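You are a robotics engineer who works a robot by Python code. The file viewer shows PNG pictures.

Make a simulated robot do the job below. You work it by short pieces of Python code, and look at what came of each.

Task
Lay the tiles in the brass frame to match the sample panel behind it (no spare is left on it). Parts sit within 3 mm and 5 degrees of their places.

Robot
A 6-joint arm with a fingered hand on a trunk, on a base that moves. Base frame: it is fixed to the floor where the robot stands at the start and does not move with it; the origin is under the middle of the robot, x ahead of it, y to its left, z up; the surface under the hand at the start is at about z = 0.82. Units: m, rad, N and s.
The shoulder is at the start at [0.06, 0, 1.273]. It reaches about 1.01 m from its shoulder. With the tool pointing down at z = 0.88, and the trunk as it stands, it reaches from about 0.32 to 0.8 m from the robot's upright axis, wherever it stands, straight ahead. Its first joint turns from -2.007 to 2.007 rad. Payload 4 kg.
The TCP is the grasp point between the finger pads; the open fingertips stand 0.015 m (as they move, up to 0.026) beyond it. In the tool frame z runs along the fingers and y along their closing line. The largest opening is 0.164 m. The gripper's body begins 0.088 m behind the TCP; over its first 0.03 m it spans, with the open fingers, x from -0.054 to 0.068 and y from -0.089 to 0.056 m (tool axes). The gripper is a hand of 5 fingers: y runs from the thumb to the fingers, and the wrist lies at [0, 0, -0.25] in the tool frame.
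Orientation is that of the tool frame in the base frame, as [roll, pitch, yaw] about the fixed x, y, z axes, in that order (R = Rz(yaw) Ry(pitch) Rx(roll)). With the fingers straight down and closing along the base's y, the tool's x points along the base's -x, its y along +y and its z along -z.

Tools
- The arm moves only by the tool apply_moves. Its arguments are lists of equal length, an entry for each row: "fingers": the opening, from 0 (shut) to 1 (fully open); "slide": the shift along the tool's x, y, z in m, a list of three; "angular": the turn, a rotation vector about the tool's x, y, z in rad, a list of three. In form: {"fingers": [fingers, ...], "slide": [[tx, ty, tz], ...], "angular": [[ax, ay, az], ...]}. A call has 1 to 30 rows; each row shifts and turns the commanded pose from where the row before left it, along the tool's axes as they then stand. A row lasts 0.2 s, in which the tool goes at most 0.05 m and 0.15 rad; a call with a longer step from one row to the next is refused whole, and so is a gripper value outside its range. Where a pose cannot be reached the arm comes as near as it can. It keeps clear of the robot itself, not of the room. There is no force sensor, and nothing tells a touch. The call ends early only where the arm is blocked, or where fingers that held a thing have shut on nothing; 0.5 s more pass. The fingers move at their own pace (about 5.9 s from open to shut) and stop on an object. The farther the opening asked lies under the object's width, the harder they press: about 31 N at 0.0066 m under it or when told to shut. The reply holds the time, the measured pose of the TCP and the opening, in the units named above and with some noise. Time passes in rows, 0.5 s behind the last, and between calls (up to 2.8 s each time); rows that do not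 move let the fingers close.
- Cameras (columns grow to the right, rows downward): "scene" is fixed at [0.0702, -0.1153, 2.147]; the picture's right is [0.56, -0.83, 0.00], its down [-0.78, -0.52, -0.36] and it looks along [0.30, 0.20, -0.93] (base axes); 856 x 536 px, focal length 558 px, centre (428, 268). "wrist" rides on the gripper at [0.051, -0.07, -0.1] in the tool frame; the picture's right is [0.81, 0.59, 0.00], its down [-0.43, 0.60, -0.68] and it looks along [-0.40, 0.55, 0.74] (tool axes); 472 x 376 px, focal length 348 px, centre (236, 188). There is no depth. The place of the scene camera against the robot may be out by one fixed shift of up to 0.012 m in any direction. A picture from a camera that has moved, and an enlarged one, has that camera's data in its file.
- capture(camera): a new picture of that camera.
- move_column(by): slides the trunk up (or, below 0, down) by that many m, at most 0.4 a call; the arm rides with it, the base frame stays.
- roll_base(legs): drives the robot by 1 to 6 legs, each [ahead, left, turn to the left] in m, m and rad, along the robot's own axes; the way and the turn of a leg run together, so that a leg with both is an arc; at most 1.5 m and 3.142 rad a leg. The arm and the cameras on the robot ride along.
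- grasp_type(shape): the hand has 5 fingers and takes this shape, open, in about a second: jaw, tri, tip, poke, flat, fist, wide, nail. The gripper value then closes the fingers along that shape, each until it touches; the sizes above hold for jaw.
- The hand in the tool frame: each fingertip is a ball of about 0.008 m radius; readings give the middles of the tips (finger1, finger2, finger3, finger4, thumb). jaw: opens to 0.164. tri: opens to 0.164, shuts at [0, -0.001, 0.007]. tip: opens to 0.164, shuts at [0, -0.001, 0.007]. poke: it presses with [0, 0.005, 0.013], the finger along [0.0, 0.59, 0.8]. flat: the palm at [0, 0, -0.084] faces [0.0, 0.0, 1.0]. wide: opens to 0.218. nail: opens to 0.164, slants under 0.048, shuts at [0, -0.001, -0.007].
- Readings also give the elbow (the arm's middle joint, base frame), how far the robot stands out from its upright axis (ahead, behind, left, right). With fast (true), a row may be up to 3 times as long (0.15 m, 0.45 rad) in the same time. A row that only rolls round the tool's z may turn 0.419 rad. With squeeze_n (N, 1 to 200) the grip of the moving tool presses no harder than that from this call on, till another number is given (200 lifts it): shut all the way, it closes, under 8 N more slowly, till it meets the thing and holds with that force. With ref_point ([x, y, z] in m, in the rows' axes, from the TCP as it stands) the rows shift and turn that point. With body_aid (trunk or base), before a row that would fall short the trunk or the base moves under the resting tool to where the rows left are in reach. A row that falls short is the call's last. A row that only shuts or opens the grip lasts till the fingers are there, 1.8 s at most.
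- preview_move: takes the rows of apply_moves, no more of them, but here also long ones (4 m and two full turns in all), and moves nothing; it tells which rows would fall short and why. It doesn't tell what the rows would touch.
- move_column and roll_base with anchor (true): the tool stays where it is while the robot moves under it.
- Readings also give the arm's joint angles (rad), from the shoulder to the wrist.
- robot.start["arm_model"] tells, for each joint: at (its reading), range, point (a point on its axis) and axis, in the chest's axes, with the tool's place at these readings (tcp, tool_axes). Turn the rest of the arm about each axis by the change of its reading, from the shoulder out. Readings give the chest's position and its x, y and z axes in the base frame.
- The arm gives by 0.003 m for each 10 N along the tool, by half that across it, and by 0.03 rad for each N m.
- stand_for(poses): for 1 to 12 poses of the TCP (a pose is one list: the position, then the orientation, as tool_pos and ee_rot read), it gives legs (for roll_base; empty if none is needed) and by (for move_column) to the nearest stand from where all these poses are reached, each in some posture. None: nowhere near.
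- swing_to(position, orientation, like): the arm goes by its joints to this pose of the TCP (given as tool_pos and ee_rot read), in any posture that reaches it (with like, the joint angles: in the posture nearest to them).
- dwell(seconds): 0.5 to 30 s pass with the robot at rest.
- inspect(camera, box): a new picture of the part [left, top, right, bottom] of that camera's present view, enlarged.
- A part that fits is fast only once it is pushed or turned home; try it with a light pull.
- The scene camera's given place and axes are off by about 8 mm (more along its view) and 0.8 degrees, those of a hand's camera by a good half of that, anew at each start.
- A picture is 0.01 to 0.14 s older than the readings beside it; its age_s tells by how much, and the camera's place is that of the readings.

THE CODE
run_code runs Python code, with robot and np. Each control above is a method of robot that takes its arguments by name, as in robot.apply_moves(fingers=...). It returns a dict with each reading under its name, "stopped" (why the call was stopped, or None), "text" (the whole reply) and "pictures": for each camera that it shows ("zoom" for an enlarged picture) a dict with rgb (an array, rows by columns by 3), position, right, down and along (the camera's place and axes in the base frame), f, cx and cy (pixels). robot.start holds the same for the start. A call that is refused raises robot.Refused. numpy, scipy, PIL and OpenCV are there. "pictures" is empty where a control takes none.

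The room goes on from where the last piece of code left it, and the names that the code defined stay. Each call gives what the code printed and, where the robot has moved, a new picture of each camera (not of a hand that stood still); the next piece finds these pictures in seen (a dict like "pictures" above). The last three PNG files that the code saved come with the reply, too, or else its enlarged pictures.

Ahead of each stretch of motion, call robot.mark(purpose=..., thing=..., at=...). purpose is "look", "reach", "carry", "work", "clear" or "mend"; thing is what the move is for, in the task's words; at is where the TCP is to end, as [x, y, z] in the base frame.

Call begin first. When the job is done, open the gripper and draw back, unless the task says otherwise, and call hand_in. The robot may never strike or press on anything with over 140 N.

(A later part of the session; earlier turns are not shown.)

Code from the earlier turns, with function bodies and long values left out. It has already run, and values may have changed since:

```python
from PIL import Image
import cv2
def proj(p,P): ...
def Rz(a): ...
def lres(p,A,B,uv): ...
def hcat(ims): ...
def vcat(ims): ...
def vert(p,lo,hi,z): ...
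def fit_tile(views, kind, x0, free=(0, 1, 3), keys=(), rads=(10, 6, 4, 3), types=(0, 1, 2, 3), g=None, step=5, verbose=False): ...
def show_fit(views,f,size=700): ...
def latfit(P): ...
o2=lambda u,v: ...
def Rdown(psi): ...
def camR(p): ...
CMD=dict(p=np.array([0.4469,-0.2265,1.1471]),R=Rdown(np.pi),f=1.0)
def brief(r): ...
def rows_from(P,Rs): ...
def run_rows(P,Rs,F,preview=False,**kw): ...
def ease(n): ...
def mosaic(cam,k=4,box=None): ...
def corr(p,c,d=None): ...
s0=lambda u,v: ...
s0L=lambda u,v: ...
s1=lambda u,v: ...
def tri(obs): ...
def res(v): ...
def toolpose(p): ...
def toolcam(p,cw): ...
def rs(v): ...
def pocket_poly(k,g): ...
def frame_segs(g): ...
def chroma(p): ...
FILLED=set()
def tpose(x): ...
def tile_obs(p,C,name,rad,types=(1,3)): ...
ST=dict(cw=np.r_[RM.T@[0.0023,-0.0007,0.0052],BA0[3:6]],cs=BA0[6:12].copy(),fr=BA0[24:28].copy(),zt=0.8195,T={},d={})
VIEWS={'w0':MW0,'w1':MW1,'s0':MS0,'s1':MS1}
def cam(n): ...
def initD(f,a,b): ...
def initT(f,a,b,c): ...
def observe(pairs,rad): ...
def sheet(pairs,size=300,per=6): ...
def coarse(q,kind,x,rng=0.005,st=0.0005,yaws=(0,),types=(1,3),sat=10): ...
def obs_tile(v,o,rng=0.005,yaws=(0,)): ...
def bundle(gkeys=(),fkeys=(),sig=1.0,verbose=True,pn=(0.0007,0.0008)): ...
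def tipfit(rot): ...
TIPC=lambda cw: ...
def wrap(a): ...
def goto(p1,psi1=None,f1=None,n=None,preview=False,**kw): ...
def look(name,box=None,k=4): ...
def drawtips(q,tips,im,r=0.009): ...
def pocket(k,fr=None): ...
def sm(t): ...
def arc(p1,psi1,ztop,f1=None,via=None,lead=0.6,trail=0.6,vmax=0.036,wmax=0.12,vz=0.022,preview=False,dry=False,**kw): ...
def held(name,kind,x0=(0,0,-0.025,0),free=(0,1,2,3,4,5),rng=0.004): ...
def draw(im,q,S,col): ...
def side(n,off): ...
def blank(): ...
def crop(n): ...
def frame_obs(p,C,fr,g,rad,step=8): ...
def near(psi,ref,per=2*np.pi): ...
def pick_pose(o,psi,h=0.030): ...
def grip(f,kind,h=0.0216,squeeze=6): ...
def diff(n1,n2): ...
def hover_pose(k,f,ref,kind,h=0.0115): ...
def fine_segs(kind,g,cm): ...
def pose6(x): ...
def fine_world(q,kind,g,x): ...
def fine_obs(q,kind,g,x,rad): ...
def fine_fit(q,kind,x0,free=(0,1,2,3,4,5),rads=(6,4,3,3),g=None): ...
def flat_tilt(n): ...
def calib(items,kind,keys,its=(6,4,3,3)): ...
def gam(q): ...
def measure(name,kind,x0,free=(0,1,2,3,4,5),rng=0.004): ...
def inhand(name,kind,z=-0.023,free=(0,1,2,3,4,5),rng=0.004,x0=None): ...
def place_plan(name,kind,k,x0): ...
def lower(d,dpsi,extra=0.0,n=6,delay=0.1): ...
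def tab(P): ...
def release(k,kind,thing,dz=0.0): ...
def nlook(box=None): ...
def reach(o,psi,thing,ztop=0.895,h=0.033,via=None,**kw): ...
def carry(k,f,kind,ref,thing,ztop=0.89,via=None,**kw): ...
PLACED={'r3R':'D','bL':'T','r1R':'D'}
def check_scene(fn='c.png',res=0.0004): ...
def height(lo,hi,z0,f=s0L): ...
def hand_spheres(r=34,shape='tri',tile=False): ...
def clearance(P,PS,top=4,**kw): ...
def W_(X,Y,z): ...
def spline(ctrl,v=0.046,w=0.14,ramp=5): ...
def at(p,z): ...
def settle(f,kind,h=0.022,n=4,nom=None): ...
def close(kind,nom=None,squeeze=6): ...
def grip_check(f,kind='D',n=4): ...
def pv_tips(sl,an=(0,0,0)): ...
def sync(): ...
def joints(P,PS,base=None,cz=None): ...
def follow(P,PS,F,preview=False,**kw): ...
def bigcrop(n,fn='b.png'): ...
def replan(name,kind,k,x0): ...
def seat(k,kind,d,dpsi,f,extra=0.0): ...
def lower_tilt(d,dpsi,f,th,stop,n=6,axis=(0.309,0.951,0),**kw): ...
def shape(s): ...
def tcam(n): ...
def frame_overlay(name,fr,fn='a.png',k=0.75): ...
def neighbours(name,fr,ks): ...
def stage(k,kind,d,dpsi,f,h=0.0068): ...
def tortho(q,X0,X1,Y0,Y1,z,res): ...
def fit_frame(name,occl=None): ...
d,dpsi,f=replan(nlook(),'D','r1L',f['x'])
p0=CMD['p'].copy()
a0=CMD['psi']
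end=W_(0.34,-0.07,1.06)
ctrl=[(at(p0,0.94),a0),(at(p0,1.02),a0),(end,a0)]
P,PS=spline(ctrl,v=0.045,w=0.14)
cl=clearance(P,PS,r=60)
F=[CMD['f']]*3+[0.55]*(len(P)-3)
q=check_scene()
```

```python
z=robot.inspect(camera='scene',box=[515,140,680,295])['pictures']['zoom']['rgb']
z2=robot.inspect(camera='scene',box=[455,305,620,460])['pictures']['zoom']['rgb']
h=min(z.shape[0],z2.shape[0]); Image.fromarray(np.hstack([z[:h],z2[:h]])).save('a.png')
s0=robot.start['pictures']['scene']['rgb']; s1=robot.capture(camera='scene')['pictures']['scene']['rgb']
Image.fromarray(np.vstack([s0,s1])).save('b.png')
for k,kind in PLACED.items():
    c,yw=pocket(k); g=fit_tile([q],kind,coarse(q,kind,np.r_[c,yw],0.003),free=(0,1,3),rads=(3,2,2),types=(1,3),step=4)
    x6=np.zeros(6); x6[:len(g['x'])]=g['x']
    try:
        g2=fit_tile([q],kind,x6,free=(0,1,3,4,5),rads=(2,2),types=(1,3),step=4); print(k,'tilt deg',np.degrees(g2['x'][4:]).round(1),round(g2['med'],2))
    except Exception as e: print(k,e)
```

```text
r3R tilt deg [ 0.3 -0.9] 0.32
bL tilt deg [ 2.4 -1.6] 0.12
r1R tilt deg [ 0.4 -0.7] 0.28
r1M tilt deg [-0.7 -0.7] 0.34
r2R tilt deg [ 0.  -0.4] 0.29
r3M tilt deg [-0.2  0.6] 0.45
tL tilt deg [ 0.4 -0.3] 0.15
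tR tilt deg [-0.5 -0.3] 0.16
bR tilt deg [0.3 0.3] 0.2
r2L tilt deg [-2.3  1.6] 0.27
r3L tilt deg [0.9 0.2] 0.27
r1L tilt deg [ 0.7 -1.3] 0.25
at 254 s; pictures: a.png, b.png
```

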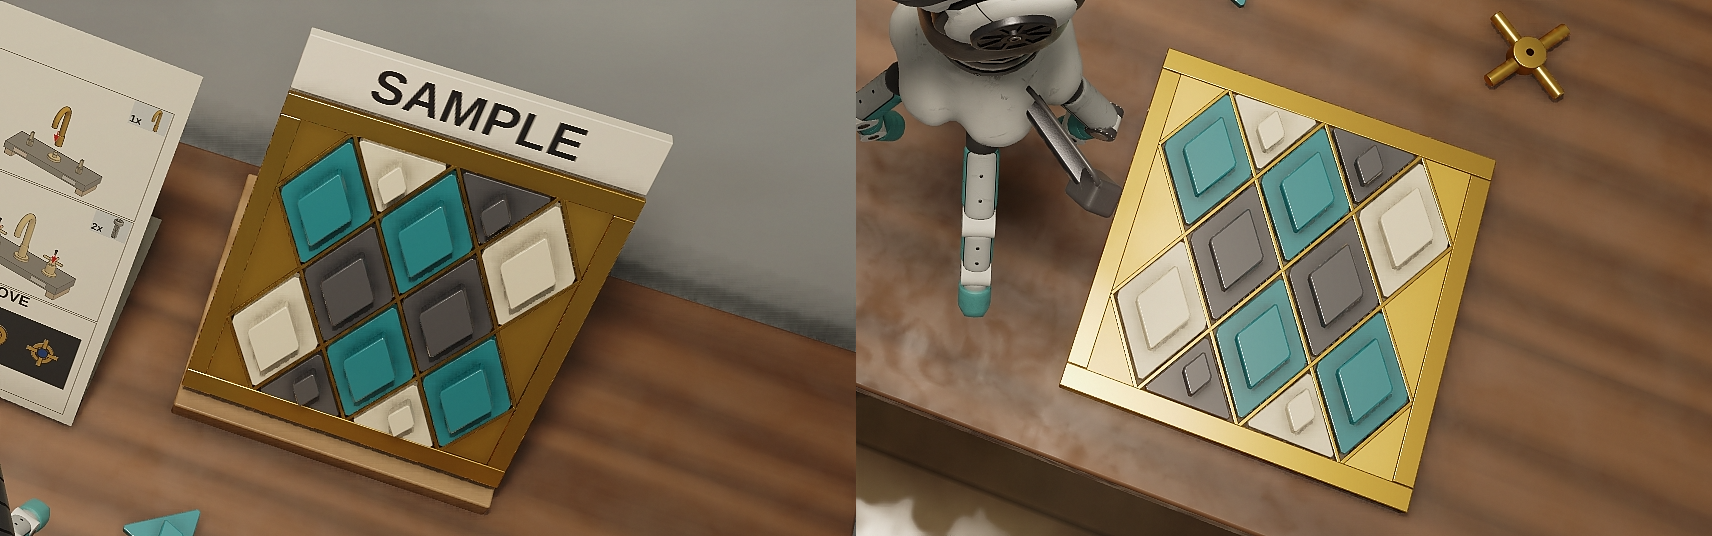

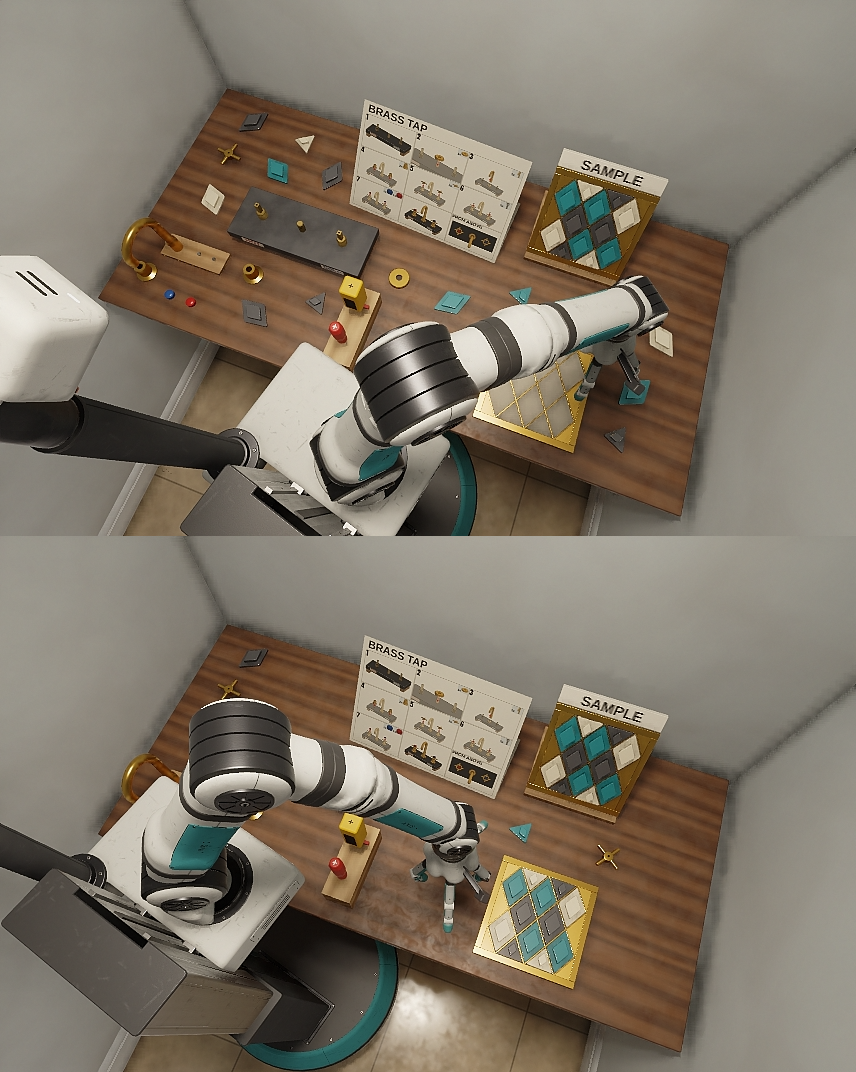

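```python
c,yw=pocket('bL'); res=0.00012
X,Y=np.meshgrid(np.arange(0.045,-0.03,-res),np.arange(0.05,-0.05,-res),indexing='ij')
ims=[]
for k in('bL','bR'):
    c,yw=pocket(k); uv=proj(q,np.stack([X,Y,0*X],-1)@Rz(ST['fr'][3]).T+np.r_[c[:2],ST['fr'][2]]).astype(np.float32)
    ims.append(cv2.remap(q['rgb'],uv[...,0],uv[...,1],cv2.INTER_CUBIC))
Image.fromarray(np.hstack(ims)).save('a.png')
c,yw=pocket('bL'); cand=[]
for n,v in VIEWS.items():
    if not n.startswith('w'): continue
    try:
        C=corr(v,ST['cw']); uv=proj(C,c[None])[0]; H,Wd=v['rgb'].shape[:2]; dist=np.linalg.norm(np.array(v['position'])-c)
        if 0<uv[0]<Wd and 0<uv[1]<H and dist<0.3: cand.append((n,uv.round(),round(dist,3),(Wd,H)))
    except Exception as e: pass
print(cand)
```

```text
[('w16', array([1563.,  932.]), np.float64(0.223), (1888, 1504)), ('w17', array([1566.,  999.]), np.float64(0.214), (1888, 1504)), ('w22', array([932., 606.]), np.float64(0.161), (1888, 1504)), ('w23', array([947., 625.]), np.float64(0.153), (1888, 1504)), ('w38', array([1866.,  565.]), np.float64(0.203), (1888, 1504)), ('w44', array([1324.,  603.]), np.float64(0.174), (1888, 1504)), ('w45', array([1353.,  667.]), np.float64(0.163), (1888, 1504)), ('w46', array([1350.,  669.]), np.float64(0.163), (1888, 1504)), ('w47', array([1354.,  657.]), np.float64(0.164), (1888, 1504)), ('w48', array([1331.,  637.]), np.float64(0.169), (1888, 1504)), ('w70', array([533., 824.]), np.float64(0.194), (1888, 1504)), ('w71', array([514., 835.]), np.float64(0.192), (1888, 1504)), ('w72', array([498., 878.]), np.float64(0.186), (1888, 1504)), ('w73', array([557., 669.]), np.float64(0.215), (1888, 1504)), ('w77', array([442., 860.]), np.float64(0.207), (1888, 1504)), ('w78', array([418., 872.]), np.float64(0.202), (1888, 1504)), ('w79',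 array([399., 926.]), np.float64(0.196), (1888, 1504)), ('w83', array([994.,  53.]), np.float64(0.143), (1888, 1504)), ('w84', array([993., 123.]), np.float64(0.137), (1888, 1504)), ('w85', array([1022.,  130.]), np.float64(0.129), (1888, 1504))]
at 254 s; pictures: a.png
```

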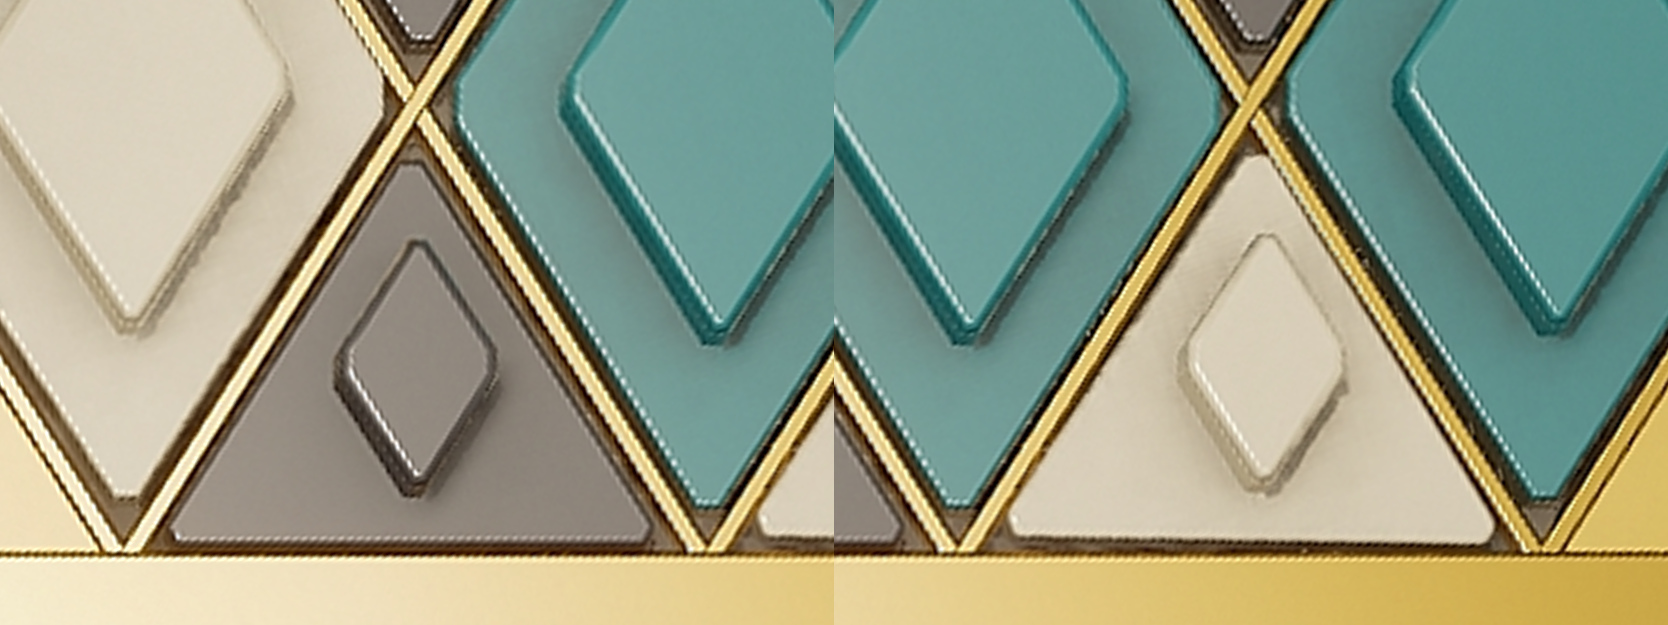

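Request:
hand_in()

```text
Handed in.
```

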